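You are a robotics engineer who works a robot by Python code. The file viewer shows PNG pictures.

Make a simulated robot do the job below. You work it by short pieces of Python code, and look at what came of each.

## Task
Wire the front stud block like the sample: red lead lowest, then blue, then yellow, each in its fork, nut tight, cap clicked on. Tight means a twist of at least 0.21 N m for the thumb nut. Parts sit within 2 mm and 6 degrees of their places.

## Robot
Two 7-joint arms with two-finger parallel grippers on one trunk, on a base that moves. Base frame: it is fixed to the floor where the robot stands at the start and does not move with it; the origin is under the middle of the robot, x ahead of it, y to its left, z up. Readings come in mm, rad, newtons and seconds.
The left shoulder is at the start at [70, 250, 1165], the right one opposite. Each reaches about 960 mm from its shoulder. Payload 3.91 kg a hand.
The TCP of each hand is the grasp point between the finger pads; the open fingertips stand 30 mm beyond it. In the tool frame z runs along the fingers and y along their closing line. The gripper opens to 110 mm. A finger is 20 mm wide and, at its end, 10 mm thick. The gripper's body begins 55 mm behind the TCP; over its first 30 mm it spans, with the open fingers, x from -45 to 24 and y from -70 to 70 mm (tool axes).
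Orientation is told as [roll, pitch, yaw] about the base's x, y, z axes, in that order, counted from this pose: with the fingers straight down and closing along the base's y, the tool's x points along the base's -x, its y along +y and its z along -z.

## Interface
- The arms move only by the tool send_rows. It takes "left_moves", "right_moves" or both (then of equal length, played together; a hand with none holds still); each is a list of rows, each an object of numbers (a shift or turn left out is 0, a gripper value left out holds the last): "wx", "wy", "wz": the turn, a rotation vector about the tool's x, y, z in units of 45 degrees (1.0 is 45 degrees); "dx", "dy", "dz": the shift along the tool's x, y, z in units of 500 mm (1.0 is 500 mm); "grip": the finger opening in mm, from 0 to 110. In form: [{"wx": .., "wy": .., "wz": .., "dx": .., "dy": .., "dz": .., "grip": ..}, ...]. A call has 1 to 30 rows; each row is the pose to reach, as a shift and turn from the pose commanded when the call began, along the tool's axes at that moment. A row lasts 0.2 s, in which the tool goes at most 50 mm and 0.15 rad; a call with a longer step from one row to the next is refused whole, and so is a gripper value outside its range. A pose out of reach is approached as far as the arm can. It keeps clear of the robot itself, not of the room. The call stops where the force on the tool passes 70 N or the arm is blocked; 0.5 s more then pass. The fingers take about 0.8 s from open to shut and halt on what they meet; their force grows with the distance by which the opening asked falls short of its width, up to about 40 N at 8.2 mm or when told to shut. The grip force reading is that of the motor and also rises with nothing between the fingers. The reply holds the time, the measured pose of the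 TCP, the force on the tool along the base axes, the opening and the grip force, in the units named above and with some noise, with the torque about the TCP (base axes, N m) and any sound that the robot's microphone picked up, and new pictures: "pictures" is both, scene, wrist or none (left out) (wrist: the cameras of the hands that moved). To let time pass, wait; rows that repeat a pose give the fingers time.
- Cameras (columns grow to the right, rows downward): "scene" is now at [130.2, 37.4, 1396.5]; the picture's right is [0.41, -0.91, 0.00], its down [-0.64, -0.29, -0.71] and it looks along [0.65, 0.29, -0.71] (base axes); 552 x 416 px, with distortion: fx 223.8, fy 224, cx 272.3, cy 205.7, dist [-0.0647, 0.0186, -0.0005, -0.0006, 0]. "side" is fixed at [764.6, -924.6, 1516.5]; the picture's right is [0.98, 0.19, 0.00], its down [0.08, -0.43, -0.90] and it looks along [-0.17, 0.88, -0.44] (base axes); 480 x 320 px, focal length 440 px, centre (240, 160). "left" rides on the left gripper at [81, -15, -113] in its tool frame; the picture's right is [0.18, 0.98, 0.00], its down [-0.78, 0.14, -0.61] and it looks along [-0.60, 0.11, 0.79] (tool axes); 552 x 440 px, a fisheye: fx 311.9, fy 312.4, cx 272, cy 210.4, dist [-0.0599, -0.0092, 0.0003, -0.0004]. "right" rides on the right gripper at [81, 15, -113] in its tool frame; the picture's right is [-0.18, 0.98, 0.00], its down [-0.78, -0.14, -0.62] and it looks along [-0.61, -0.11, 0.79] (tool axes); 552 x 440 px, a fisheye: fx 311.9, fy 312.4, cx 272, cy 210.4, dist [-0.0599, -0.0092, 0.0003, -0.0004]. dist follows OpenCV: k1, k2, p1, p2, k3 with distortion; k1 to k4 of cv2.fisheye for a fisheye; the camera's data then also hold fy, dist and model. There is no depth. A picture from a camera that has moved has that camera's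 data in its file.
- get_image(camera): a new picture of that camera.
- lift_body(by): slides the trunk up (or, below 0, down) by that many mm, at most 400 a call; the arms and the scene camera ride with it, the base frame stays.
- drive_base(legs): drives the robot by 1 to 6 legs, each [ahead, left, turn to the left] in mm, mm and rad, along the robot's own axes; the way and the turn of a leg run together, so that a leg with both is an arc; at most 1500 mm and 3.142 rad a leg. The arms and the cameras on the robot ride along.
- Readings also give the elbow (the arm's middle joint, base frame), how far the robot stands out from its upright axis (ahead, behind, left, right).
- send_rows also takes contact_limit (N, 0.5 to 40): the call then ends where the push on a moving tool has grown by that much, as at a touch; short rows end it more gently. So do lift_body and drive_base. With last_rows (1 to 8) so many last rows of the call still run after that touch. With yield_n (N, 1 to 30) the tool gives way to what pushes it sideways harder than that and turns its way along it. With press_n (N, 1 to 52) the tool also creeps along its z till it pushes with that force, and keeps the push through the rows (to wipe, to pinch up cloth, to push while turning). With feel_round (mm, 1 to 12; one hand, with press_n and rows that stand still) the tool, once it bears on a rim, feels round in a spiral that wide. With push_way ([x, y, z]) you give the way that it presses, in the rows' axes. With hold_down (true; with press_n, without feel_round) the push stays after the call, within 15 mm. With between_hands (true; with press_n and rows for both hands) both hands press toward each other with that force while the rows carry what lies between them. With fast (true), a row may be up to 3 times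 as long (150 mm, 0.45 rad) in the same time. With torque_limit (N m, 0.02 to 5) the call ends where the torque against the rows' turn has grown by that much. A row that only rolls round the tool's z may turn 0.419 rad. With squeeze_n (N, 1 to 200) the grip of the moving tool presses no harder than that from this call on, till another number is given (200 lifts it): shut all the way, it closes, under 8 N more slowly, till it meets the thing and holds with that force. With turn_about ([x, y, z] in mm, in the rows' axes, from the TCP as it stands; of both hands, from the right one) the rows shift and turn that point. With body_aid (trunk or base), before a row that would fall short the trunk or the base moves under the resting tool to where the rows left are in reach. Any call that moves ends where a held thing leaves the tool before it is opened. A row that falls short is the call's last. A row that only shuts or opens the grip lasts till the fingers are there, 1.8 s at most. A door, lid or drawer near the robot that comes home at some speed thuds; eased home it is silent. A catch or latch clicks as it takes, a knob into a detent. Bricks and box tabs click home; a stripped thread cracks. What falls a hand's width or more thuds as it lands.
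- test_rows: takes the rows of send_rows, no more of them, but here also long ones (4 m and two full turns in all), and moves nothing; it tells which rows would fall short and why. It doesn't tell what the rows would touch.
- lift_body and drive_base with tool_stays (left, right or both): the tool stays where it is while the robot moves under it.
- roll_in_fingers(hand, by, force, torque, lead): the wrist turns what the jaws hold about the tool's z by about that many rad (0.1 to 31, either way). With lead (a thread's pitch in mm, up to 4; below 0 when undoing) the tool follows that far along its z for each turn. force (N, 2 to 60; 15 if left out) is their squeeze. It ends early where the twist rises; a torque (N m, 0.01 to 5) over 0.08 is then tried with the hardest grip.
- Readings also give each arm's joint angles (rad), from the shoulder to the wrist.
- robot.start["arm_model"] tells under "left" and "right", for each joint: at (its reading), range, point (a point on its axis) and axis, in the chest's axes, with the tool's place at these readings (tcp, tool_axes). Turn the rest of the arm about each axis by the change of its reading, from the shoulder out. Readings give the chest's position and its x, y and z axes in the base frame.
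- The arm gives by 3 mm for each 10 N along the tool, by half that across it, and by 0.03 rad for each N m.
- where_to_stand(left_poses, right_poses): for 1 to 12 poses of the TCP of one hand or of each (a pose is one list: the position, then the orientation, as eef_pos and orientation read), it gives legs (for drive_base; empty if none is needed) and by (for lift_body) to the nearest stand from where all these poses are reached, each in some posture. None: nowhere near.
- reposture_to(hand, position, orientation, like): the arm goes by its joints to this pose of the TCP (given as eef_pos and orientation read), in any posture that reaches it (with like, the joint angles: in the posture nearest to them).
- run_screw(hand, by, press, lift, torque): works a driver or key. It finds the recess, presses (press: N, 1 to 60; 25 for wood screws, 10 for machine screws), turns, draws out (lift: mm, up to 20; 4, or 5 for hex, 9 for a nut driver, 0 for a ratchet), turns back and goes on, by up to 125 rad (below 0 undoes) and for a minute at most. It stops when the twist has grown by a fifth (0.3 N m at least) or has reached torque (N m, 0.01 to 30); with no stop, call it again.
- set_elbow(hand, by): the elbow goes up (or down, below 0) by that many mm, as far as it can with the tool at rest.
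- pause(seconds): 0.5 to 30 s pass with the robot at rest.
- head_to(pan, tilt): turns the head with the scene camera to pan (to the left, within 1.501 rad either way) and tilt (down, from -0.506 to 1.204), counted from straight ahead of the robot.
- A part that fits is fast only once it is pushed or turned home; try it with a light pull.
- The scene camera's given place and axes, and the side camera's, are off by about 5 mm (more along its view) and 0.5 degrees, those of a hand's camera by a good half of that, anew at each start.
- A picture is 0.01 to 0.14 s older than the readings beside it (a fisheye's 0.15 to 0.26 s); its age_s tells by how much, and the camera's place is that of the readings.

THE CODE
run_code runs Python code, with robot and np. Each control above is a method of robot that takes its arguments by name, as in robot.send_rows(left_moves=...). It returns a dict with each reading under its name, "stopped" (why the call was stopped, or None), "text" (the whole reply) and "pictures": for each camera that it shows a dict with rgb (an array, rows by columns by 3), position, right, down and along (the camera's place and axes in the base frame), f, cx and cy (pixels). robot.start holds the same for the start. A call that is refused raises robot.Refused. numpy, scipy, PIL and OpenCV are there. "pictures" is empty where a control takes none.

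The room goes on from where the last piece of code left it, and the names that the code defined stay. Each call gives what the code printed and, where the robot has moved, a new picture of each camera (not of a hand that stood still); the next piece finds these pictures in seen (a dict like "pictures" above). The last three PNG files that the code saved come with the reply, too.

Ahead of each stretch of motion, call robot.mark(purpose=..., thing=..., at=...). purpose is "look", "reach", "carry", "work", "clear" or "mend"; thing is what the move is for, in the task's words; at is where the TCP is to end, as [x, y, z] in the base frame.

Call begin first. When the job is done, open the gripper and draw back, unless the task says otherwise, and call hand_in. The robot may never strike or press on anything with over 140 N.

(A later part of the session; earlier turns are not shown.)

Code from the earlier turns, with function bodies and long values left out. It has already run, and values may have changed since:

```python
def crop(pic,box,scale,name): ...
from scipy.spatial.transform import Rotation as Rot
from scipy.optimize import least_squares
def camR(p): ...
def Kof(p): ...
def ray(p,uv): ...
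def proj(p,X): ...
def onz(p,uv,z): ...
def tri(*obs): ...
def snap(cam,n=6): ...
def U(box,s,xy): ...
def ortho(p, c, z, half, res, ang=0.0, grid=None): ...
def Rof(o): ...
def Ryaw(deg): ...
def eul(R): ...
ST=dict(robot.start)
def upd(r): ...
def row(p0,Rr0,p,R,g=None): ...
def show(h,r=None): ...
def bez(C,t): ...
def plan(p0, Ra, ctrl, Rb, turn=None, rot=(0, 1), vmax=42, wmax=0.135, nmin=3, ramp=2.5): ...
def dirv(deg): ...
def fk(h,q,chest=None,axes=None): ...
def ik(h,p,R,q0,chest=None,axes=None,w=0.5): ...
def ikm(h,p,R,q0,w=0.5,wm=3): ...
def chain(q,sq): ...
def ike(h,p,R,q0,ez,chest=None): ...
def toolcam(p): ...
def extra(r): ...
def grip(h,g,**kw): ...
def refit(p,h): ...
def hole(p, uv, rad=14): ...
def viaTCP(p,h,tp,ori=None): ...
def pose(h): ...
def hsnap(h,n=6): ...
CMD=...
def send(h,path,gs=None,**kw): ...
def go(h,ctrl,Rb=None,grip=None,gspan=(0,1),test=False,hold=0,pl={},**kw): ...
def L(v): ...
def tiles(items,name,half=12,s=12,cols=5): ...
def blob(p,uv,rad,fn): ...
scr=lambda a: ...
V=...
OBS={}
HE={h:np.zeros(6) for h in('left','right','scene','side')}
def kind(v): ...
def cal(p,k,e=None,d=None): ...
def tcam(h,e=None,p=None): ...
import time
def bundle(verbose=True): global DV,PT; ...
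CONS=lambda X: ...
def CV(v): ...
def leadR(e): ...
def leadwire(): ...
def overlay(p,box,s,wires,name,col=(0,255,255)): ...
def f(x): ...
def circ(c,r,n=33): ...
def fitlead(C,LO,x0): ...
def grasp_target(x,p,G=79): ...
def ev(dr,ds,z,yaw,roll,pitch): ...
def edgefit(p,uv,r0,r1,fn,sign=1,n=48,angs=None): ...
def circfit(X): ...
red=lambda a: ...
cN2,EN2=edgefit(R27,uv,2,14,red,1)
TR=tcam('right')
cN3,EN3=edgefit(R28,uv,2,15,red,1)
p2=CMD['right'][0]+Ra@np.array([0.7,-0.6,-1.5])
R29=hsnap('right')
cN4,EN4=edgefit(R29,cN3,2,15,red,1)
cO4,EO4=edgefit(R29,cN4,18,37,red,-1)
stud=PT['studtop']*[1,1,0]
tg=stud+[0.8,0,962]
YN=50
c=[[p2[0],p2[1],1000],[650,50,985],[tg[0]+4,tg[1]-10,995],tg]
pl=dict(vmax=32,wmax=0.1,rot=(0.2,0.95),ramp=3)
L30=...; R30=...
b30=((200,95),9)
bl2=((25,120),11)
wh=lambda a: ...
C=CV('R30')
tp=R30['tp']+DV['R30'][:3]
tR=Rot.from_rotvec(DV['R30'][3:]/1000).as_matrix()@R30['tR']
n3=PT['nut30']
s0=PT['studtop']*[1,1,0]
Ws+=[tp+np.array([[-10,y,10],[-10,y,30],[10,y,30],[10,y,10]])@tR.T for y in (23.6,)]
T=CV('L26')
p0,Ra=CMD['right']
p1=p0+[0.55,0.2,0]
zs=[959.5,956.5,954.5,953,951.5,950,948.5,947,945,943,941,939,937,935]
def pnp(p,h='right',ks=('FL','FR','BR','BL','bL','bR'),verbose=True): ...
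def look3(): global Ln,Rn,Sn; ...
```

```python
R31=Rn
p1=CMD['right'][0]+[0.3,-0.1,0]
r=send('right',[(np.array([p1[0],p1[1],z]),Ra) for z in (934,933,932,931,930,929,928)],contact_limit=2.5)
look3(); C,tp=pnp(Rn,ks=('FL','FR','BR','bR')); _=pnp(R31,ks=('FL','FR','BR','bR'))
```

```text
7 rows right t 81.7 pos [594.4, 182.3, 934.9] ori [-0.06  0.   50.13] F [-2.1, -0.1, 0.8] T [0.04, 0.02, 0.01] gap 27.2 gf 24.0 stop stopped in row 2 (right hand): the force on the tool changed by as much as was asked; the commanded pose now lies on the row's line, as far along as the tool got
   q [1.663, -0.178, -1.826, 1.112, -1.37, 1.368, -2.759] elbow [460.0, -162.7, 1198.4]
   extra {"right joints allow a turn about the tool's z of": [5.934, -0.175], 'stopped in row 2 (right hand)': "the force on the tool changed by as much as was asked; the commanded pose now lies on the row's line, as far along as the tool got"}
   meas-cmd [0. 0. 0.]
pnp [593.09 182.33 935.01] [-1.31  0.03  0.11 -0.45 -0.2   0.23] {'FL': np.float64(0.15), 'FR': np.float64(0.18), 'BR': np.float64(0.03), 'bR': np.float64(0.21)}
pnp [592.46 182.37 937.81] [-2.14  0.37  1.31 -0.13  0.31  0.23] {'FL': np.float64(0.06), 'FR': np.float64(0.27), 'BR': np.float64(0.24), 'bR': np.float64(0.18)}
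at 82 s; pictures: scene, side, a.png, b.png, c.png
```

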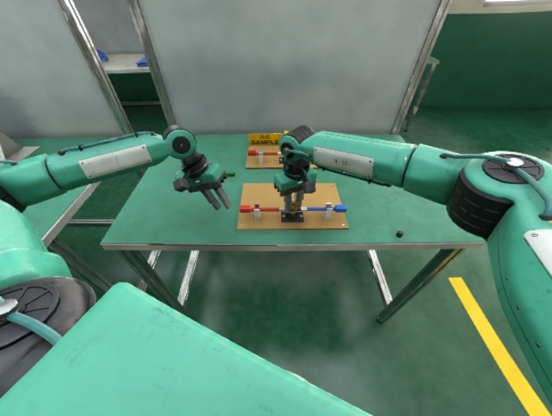

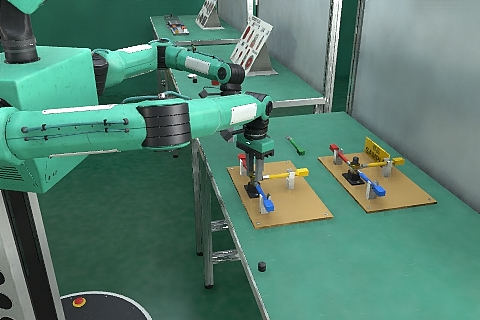

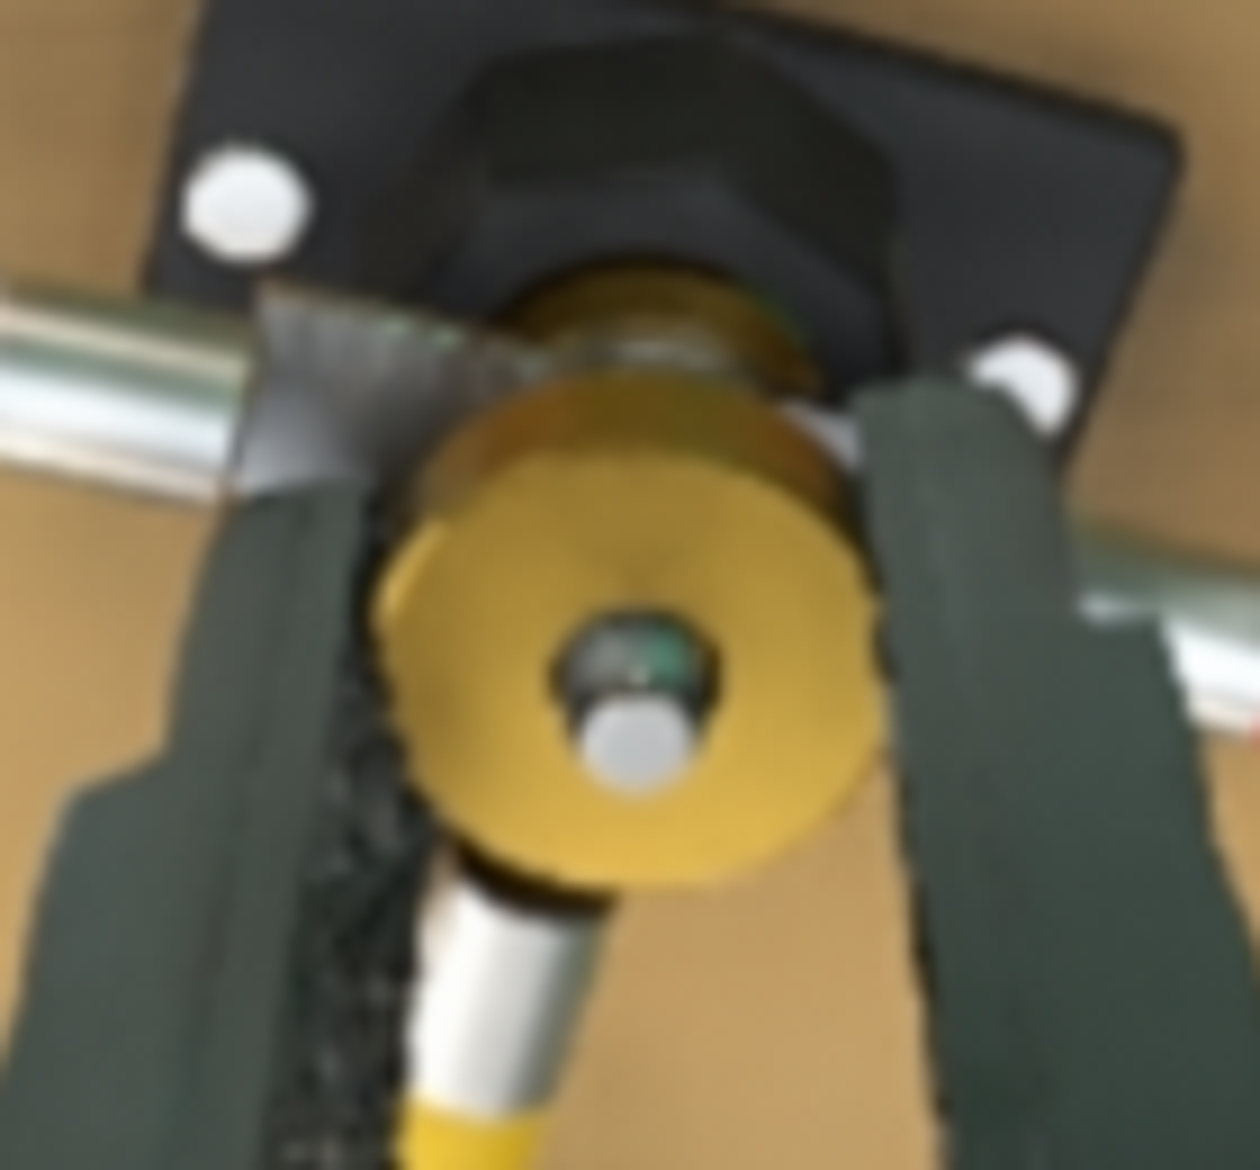

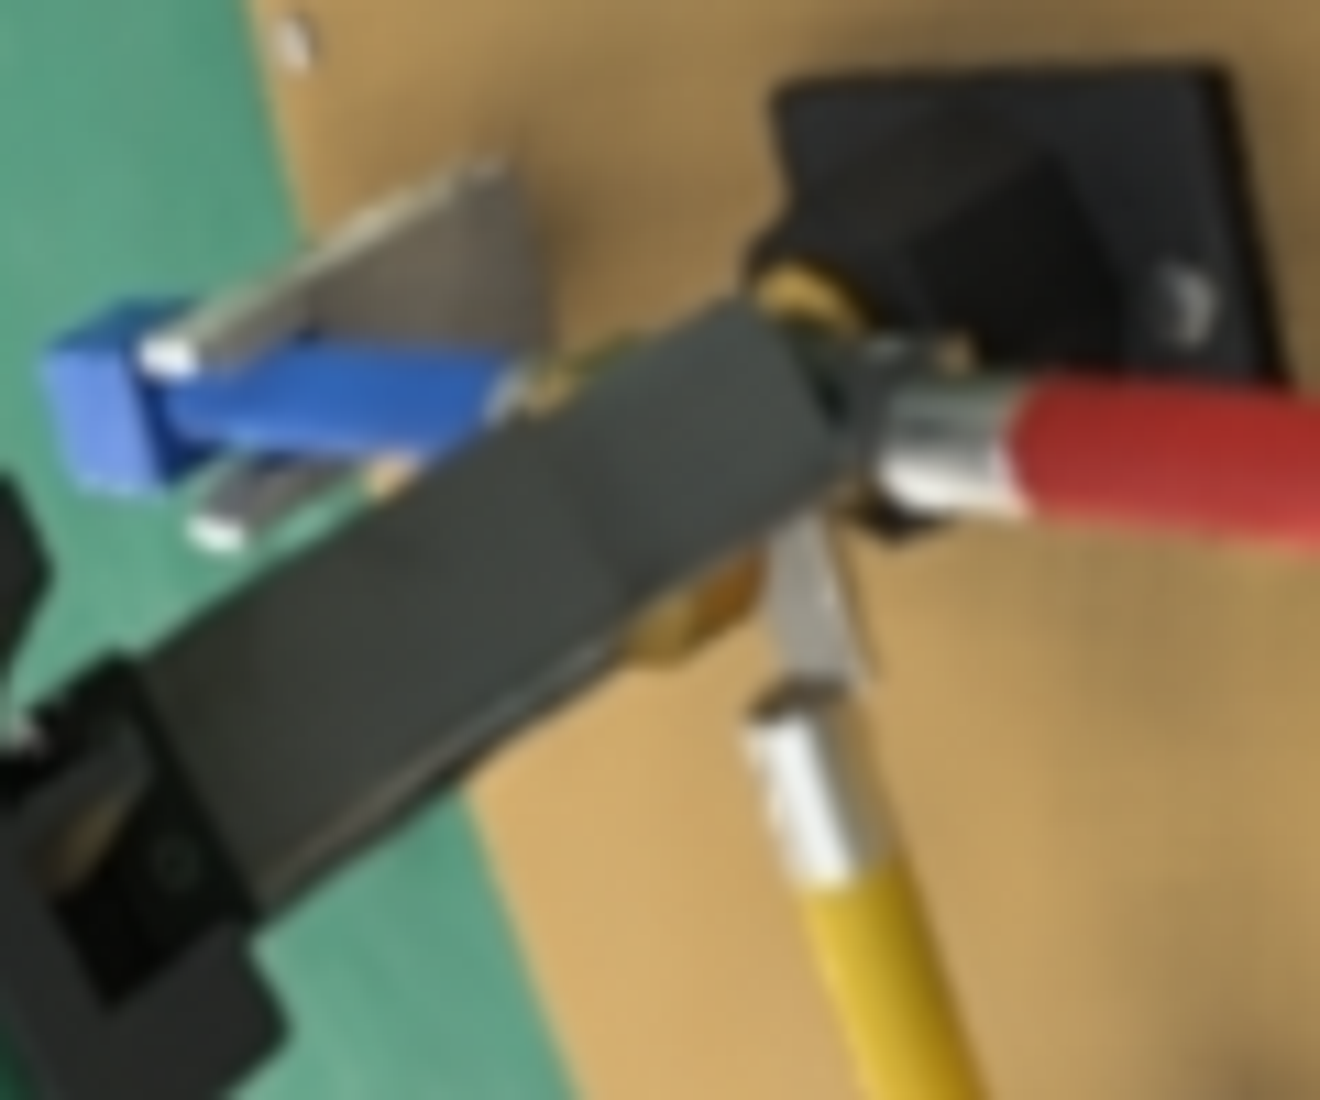

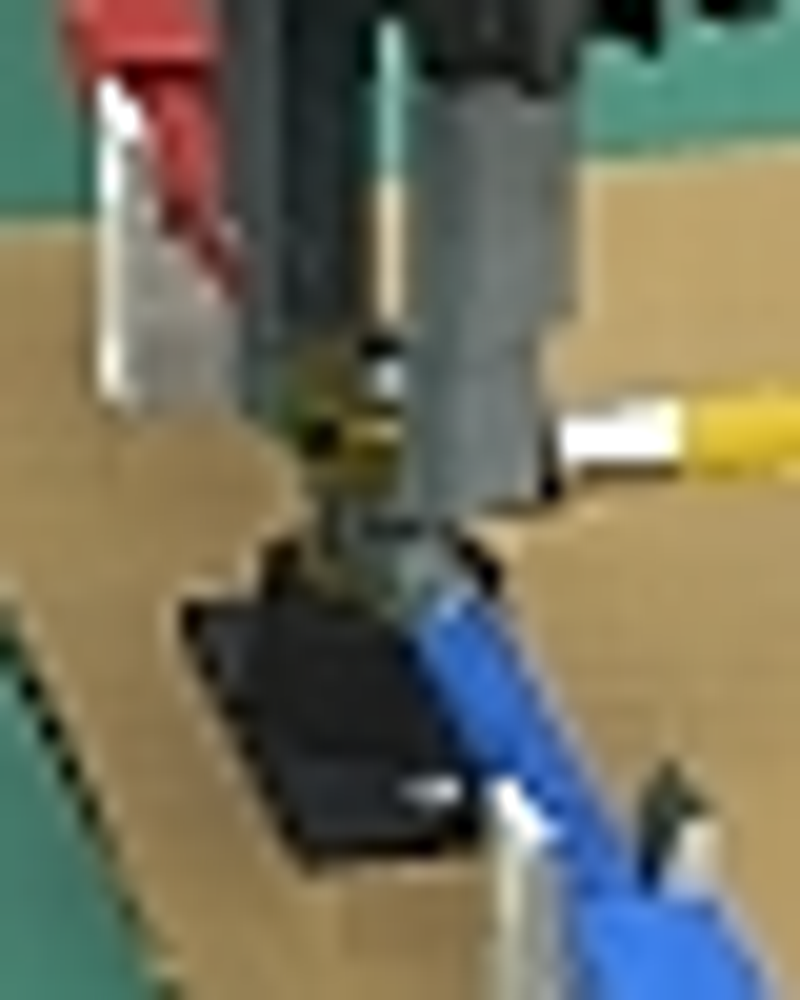

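```python
R32=Rn
ss=PT['sFL']+(PT['studtop']-PT['FL']); ss[2]=0; print(ss)
Ws=[circ(ss+[0,0,z],14.8) for z in (909,901)]+[circ(ss+[0,0,z],9) for z in (925,911)]+[circ(ss+[0,0,887],13)]
overlay(CV('sd0'),(335,148,375,190),26,Ws,'c2.png')
robot.mark(purpose='work',thing='thumb nut',at=[594,182,933])
r=upd(robot.send_rows(right_moves=[dict(dz=0)]*4,press_n=4)); show('right',r); extra(r)
Rn=hsnap('right'); crop(Rn,(200,105,340,235),9,'a.png'); C,tp=pnp(Rn,ks=('FL','FR','BR','bR'))
```

```text
[885.25 315.15   0.  ]
right t 82.7 pos [594.4, 182.3, 934.9] ori [-0.06  0.   50.13] F [-2.4, 0.7, 4.7] T [0.01, 0.08, -0.01] gap 27.2 gf 23.6 stop None
   q [1.662, -0.178, -1.826, 1.11, -1.37, 1.368, -2.761] elbow [460.0, -160.4, 1195.1]
   extra {'left_mean force': [0.16, 0.14, -0.23], 'right_mean force': [-1.95, 0.74, 2.51], "right joints allow a turn about the tool's z of": [5.934, -0.175]}
pnp [593.06 182.25 935.02] [-1.34 -0.05  0.12 -0.38 -0.11  0.29] {'FL': np.float64(0.15), 'FR': np.float64(0.15), 'BR': np.float64(0.03), 'bR': np.float64(0.15)}
at 83 s; pictures: scene, side, c2.png, a.png
```

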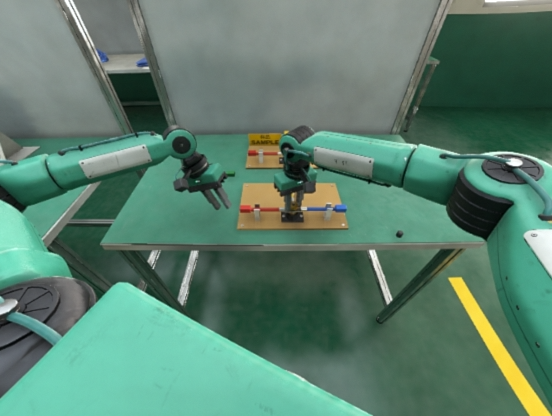

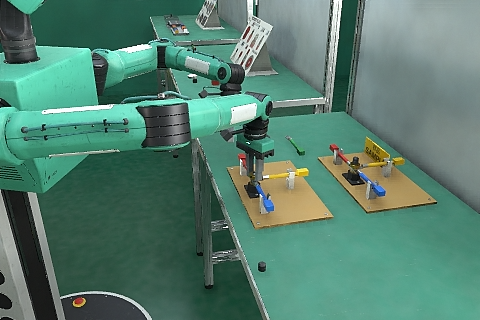

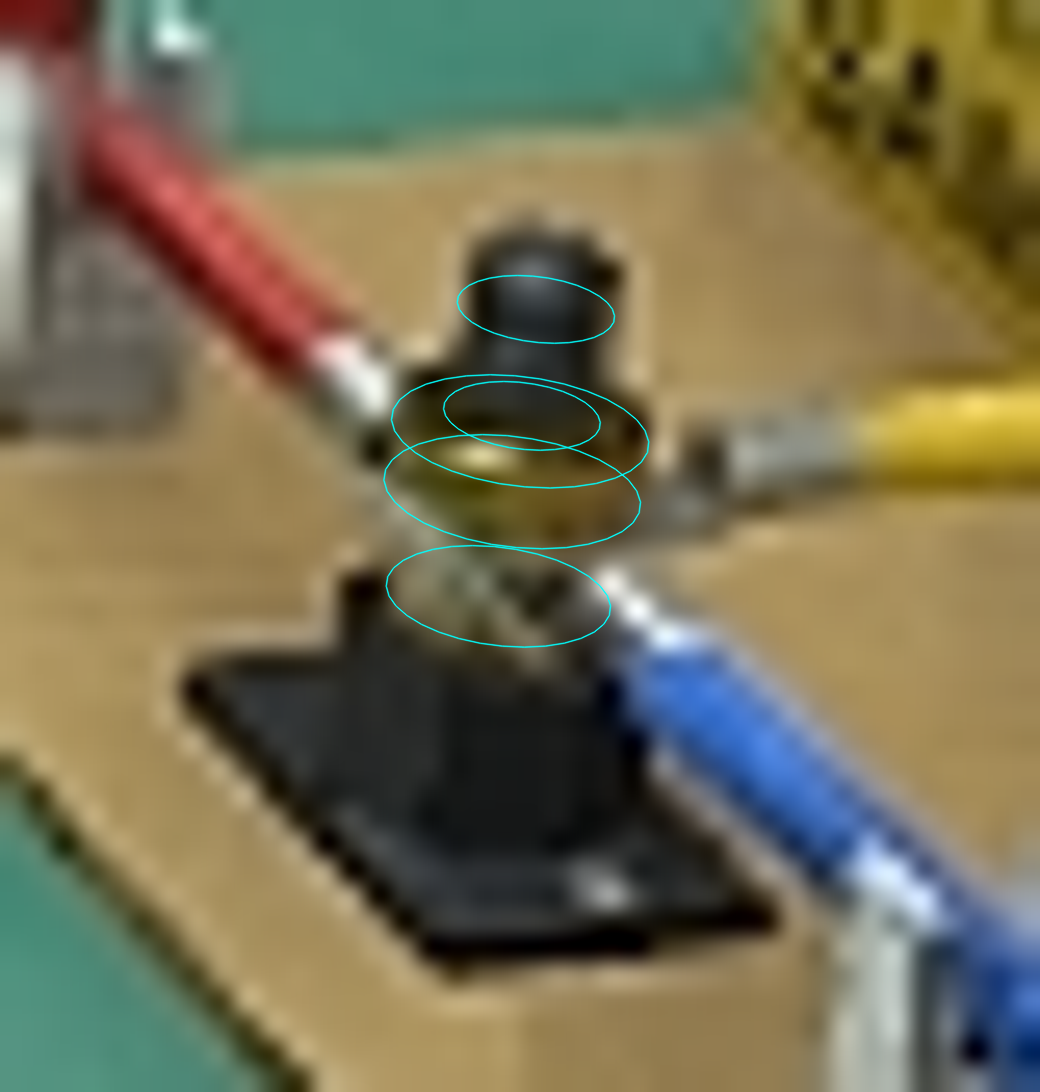

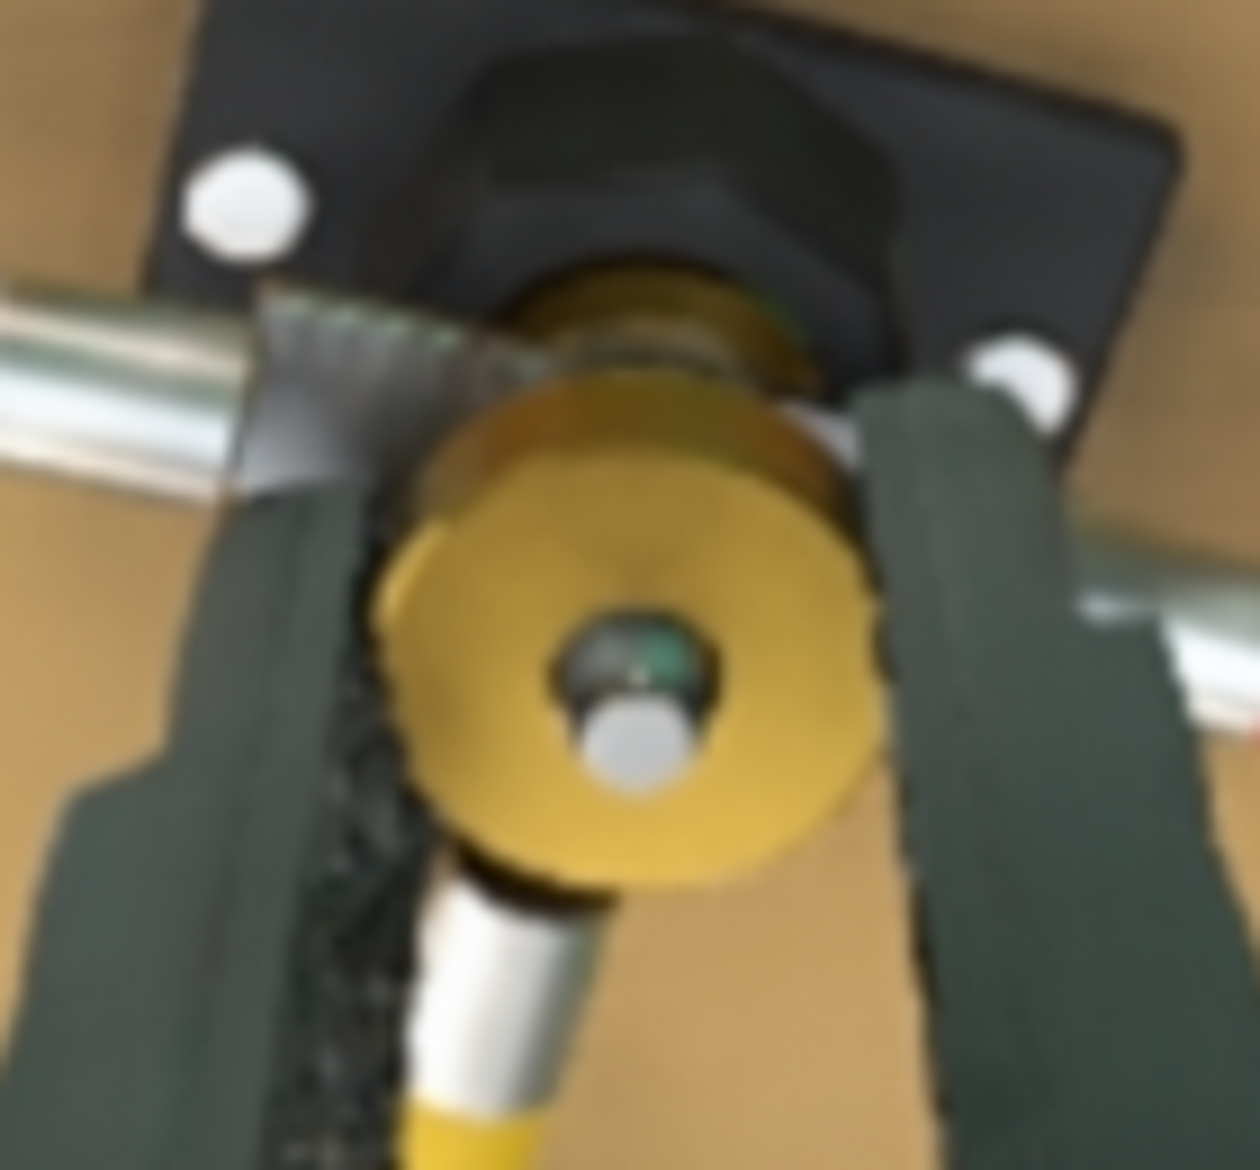

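```python
k=4/np.pi
rows=[dict(wz=a*k) for a in (0.08,0.22,0.37,0.52,0.67,0.82,0.97,1.12,1.24,1.3)]
r=upd(robot.send_rows(right_moves=rows,press_n=4,torque_limit=0.15)); show('right',r); extra(r)
look3(); C,tp=pnp(Rn,ks=('FL','FR','BR','BL','bL'))
```

```text
right t 85.2 pos [594.8, 182.0, 935.3] ori [ -0.23   0.11 -24.35] F [-2.6, -1.4, 3.2] T [0.06, -0.07, -0.02] gap 27.2 gf 23.3 stop None
   q [1.693, -0.188, -1.874, 1.107, -1.312, 1.339, -1.473] elbow [457.1, -157.1, 1210.0]
   extra {"right joints allow a turn about the tool's z of": [4.712, -1.396]}
pnp [592.62 182.4  935.08] [-2.18  0.4  -0.22 -0.26  0.23  2.15] {'BL': np.float64(1.9799999999999998), 'bL': np.float64(0.21)}
at 85 s; pictures: scene, right, side, a.png, b.png, c.png
```

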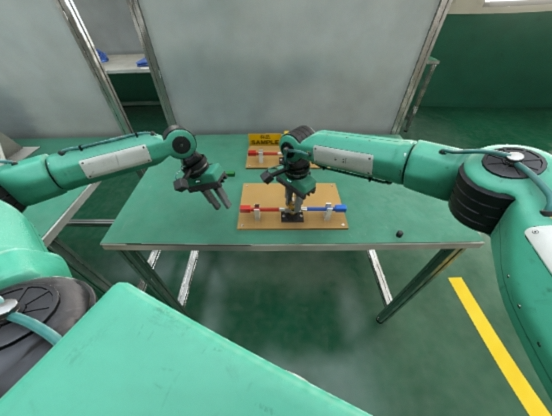

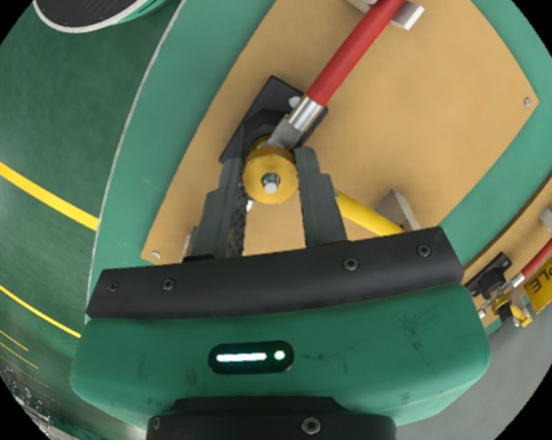

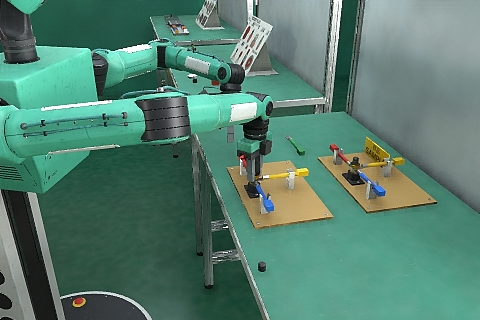

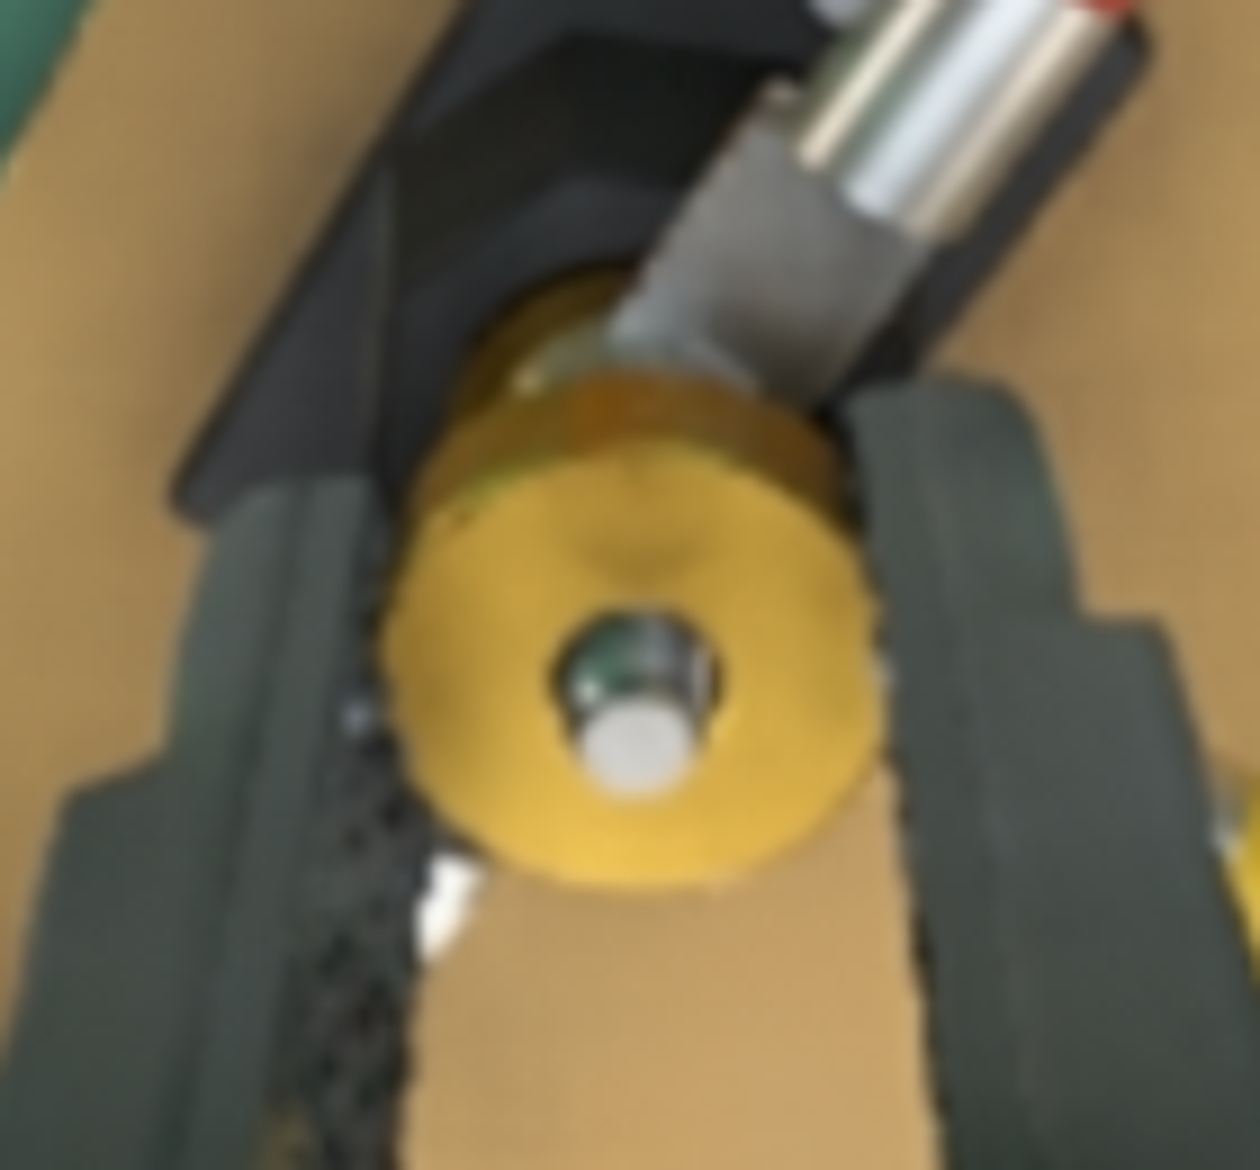

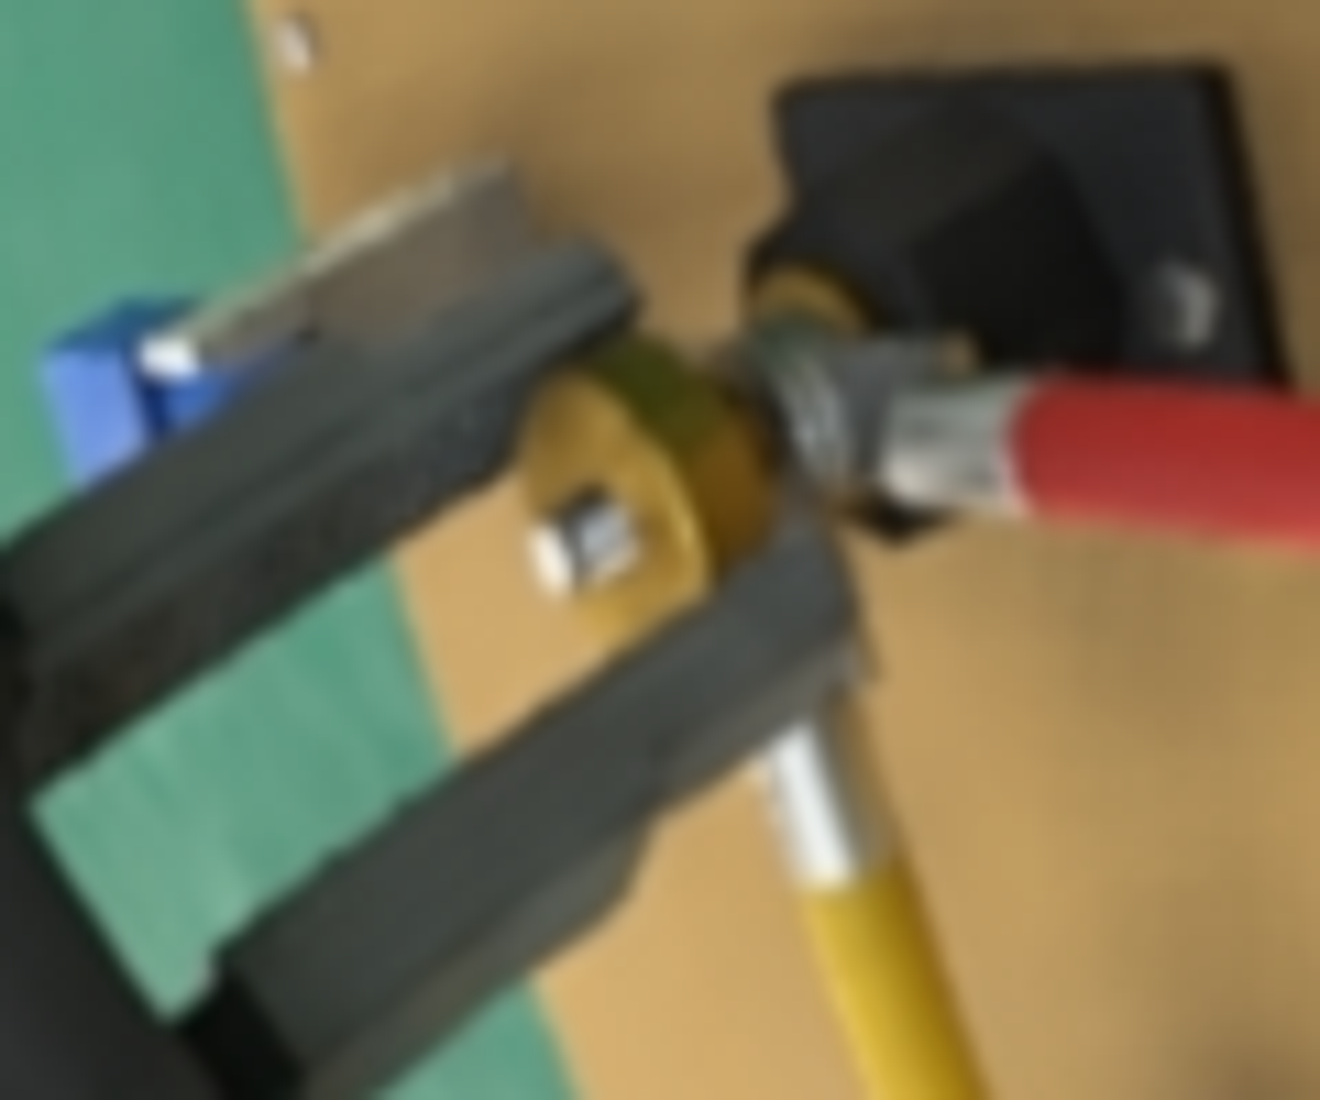

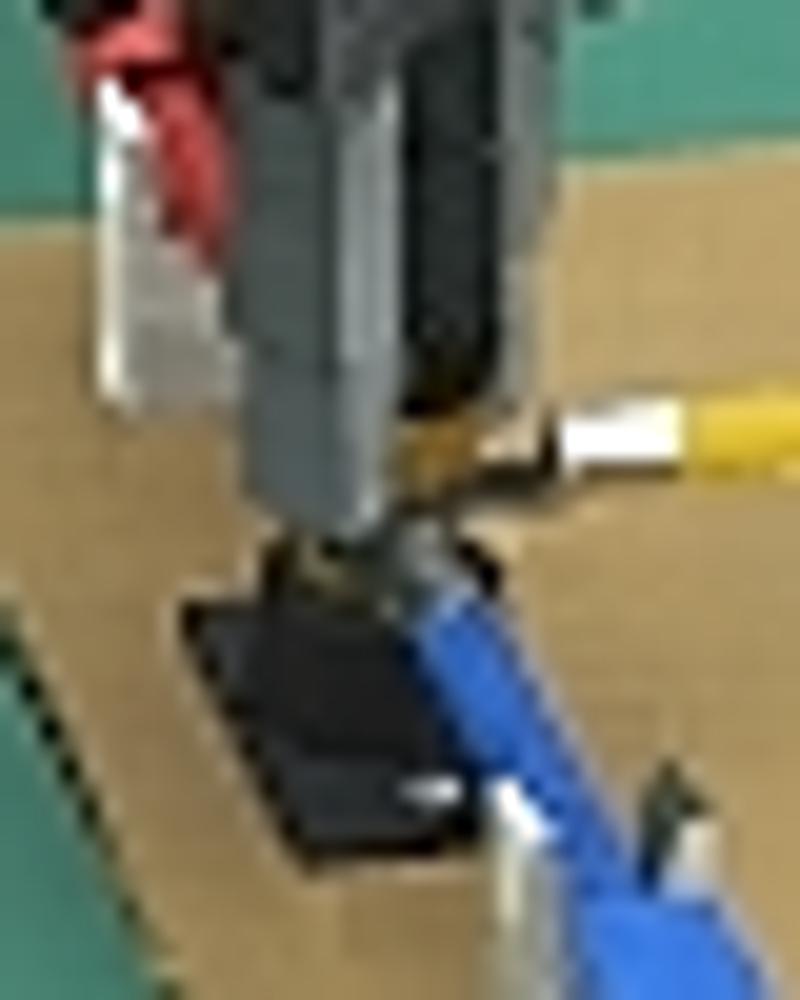

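```python
R33=Rn; L33=Ln
def nutz(p):
    # stud top and nut top centres in the right hand's picture -> how far the stud sticks out
    TR=tcam('right')
    cS=blob(p,(270.5,186),9,wh)
    return cS
print(nutz(R32),nutz(R33))
CMD['right']=(np.array([595.2,181.8,931.8]),Ryaw(50-np.degrees(1.3)))
p0,Ra=CMD['right']; p1=p0+[-0.35,0,4.3]
path=[(p0+[0,0,1.0],Ra),(p0+[0,0,1.2],Ra)]+plan(p0+[0,0,1.2],Ra,[p1],Ryaw(50),wmax=0.148,ramp=1.2)
r=send('right',path,[38]*len(path))
r=upd(robot.roll_in_fingers(hand='right',by=9.5,force=15,torque=0.3,lead=1.25)); print(r['text'])
look3(); C,tp=pnp(Rn,ks=('FL','FR','BR','BL','bR'))
```

```text
[270.16 187.22] [270.05 187.38]
12 rows right t 89.1 pos [594.0, 182.0, 937.1] ori [ 0.    0.4  50.08] F [0.3, 0.4, -0.3] T [-0.03, -0.06, -0.02] gap 38.1 gf 0.1 stop None
   q [1.648, -0.175, -1.794, 1.11, -1.396, 1.398, -2.754] elbow [456.9, -160.8, 1191.4]
   extra {"right joints allow a turn about the tool's z of": [5.934, -0.175]}
   meas-cmd [-0.85  0.2   1.  ]
time_s: 111.0
left_eef_pos: [483.0, 372.1, 959.3]
left_orientation: [-0.38, 0.002, 0.179]
left_wrist_force: [0.7, 0.2, 0.2]
left_mean force: [-0.08, 0.33, 0.1]
left_ft_torque: [0.01, 0.02, -0.03]
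left_finger_gap: 28.1
left_grasp_force: 0.0
left_joint angles: [1.257, 1.393, -1.302, 2.032, 1.772, -1.286, 0.77]
left_elbow: [157.0, 642.4, 1143.8]
right_eef_pos: [592.0, 181.9, 937.8]
right_orientation: [-0.006, -0.001, -2.351]
right_wrist_force: [0.1, 0.3, -0.4]
right_mean force: [0.83, -0.32, -0.04]
right_ft_torque: [-0.03, 0.02, -0.03]
right_finger_gap: 45.3
right_grasp_force: 0.1
right_joint angles: [1.672, -0.178, -1.833, 1.114, -1.351, 1.361, 0.463]
right_elbow: [459.2, -160.2, 1201.2]
trunk travel left (down, up): [-602.0, 338.0]
robot x, y, heading: [2.1, 1.5, -0.004]
stands out: [686.0, 290.0, 718.0, 316.0]
chest position: [4.9, 3.3, 1165.4]
chest axes: [[1.0, 0.0, -0.0035], [-0.0001, 1.0, -0.0024], [0.0035, 0.0024, 1.0]]
head pan, tilt: [0.428, 0.78]
fingers rolled: 9.495
strokes: 4
pnp [594.73 183.93 938.02] [ 2.73  2.03  0.22  0.02 -0.15 -0.29] {'FL': np.float64(0.09), 'BR': np.float64(0.03)}
at 111 s; pictures: scene, right, side, a.png, b.png, c.png
```

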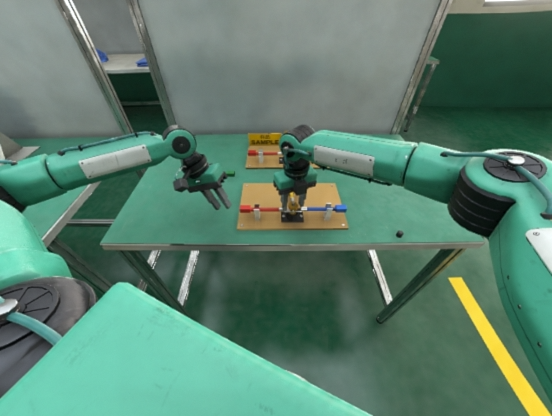

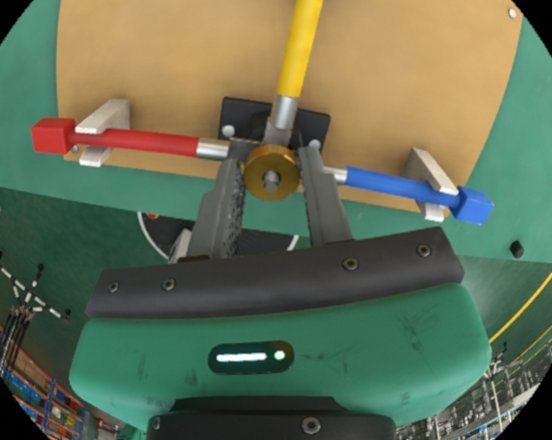

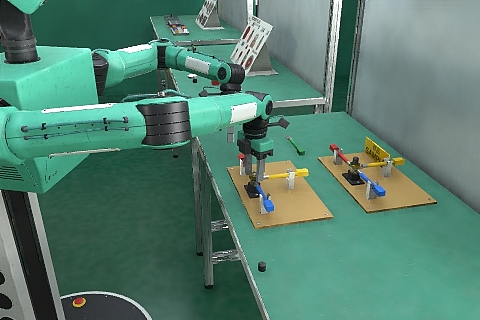

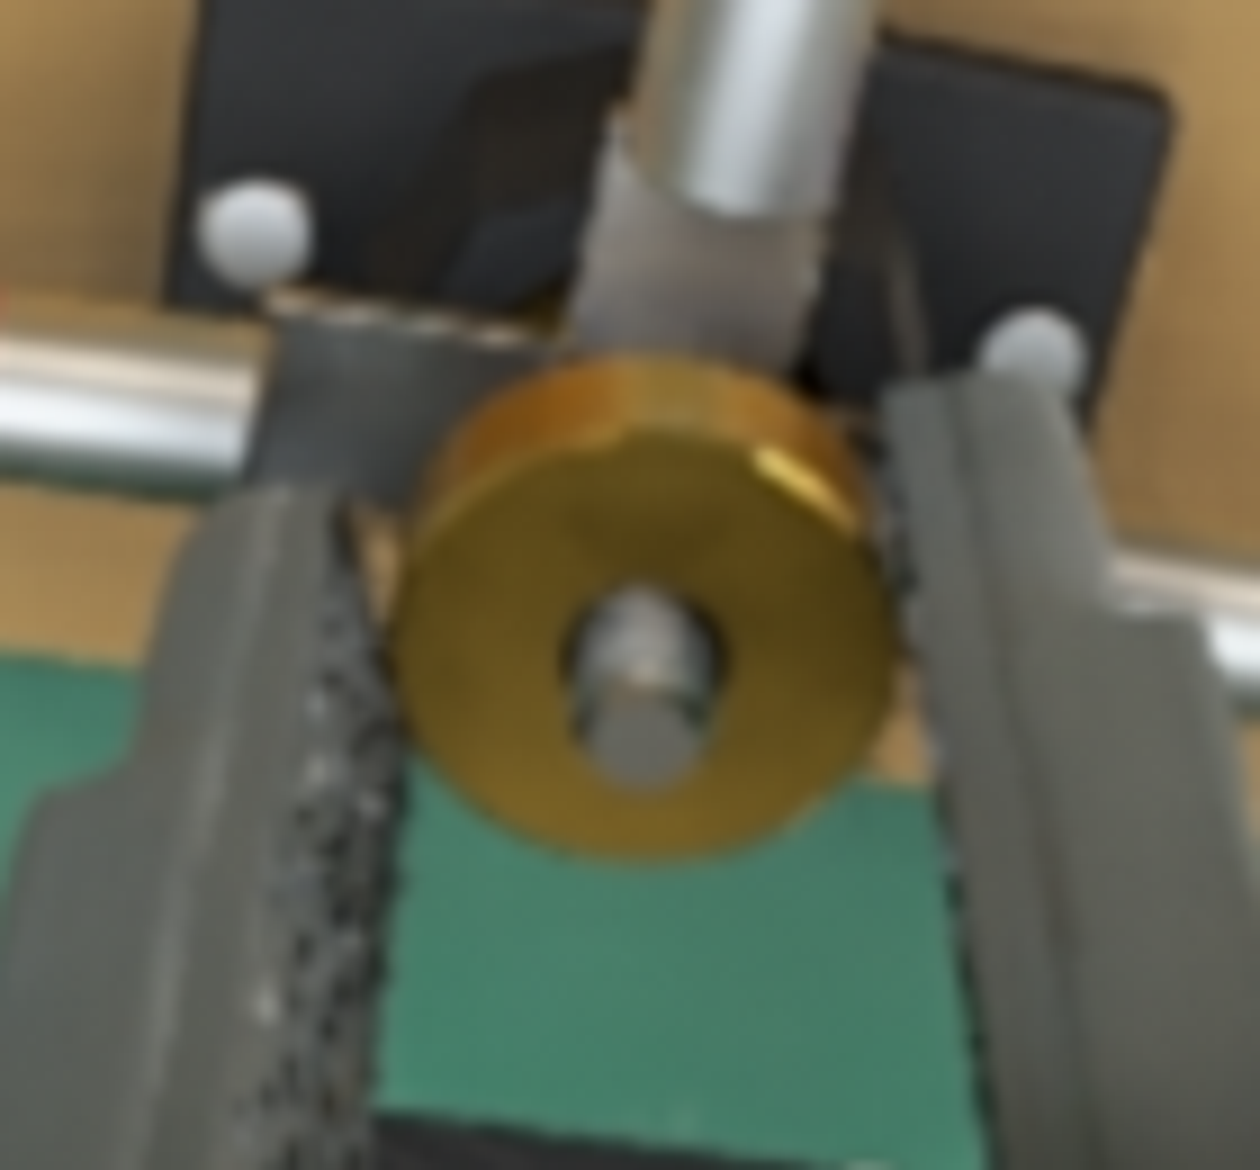

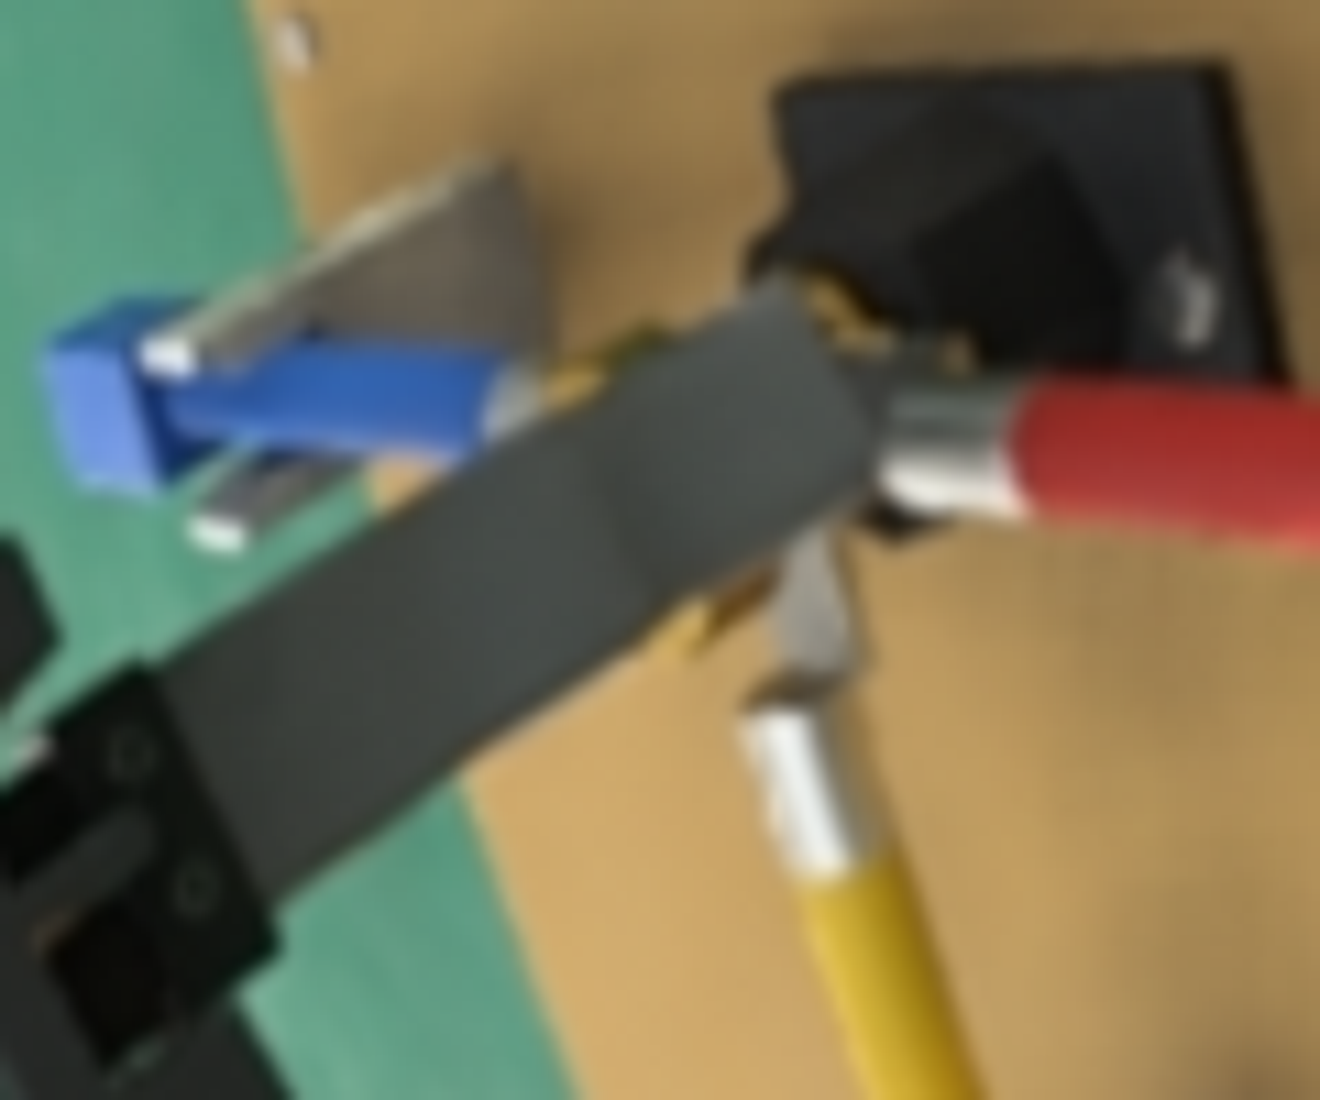

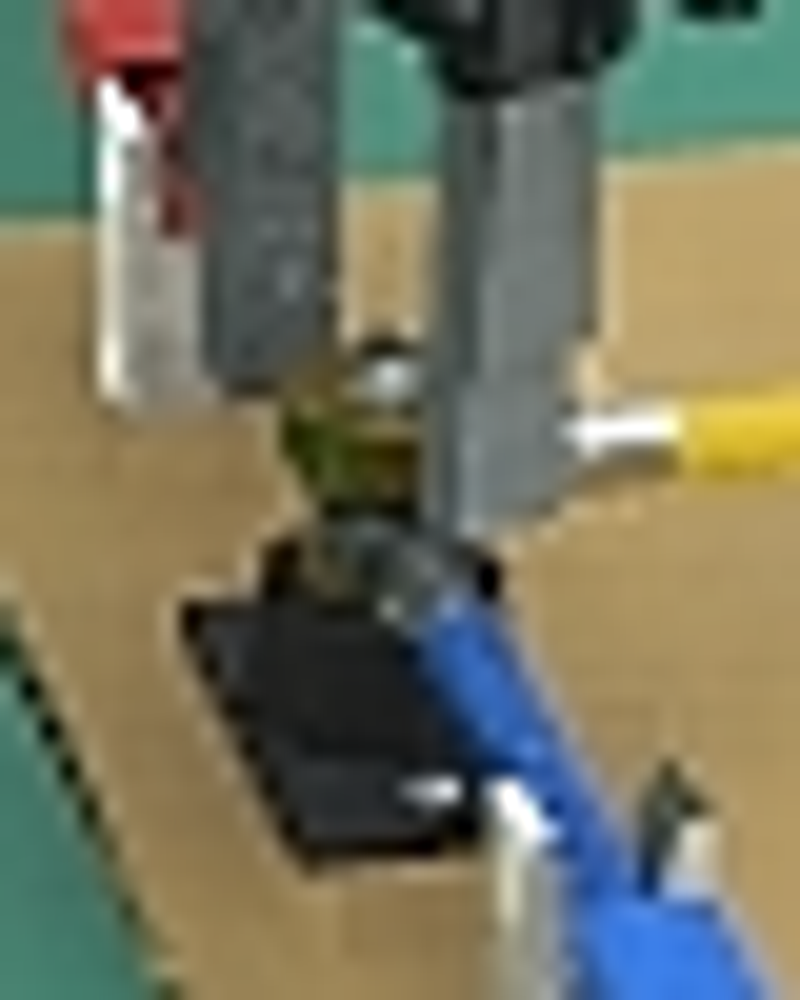

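```python
R34=Rn; L34=Ln; ba=((200,105),9)
def pnp2(p,ob,h='right'):
    def f(d): return np.r_[np.concatenate([(proj(cal(p,h,None,d),PT[k])-u)/0.3 for k,u in ob.items()]),d/np.array([2]*3+[1.5]*3)]
    s=least_squares(f,np.zeros(6),loss='soft_l1'); print('pnp',p['tp']+s.x[:3],s.x,dict(zip(ob,(np.hypot(*s.fun[:-6].reshape(-1,2).T)*0.3).round(1).tolist())))
    return cal(p,h,None,s.x),p['tp']+s.x[:3]
C,tp=pnp2(R34,{'bL':U(*ba,(256,232)),'bR':U(*ba,(1032,360)),'studtop':U(*ba,(640,743)),'BR':blob(R34,(512,13),7,wh)})
s0=PT['studtop']*[1,1,0]
def zon(C,uv): return least_squares(lambda z:proj(C,s0+[0,0,z[0]])-np.array(uv),[910.]).x[0]
print('nut top',zon(C,U(*ba,(645,660))))
time.sleep(0.5); L34=hsnap('left'); R34b=hsnap('right'); print(np.abs(R34b['rgb']-R34['rgb']).mean())
T=CV('L26'); T['rgb']=L34['rgb']
th=np.linspace(0,2*np.pi,33)
def barrel(a_,z): return [s0+[0,0,z]+np.c_[0*th+x,5.4*np.cos(th),4+5.4*np.sin(th)]@leadR([0,0,a_]).T for x in(26,43)]
Ws=[tp+np.array([[-10,y,10],[-10,y,30],[10,y,30],[10,y,10]])@R34['tR'].T for y in (-26,)]+barrel(24.45,896.5)+barrel(-65.55,893.5)+barrel(114.45,890.5)
overlay(T,(25,120,145,220),11,Ws,'b.png'); overlay(C,(180,85,360,215),7,Ws+[tp+np.array([[-10,y,30],[10,y,30],[10,y,10]])@R34['tR'].T for y in (-16,16)],'a.png')
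```

```text
pnp [595.32 183.02 937.1 ] [ 3.32  1.12 -0.7   0.47  0.25  0.43] {'bL': 0.1, 'bR': 0.4, 'studtop': 0.3, 'BR': 0.1}
nut top 914.2126476603557
3.8649653235251065
at 111 s; pictures: b.png, a.png
```

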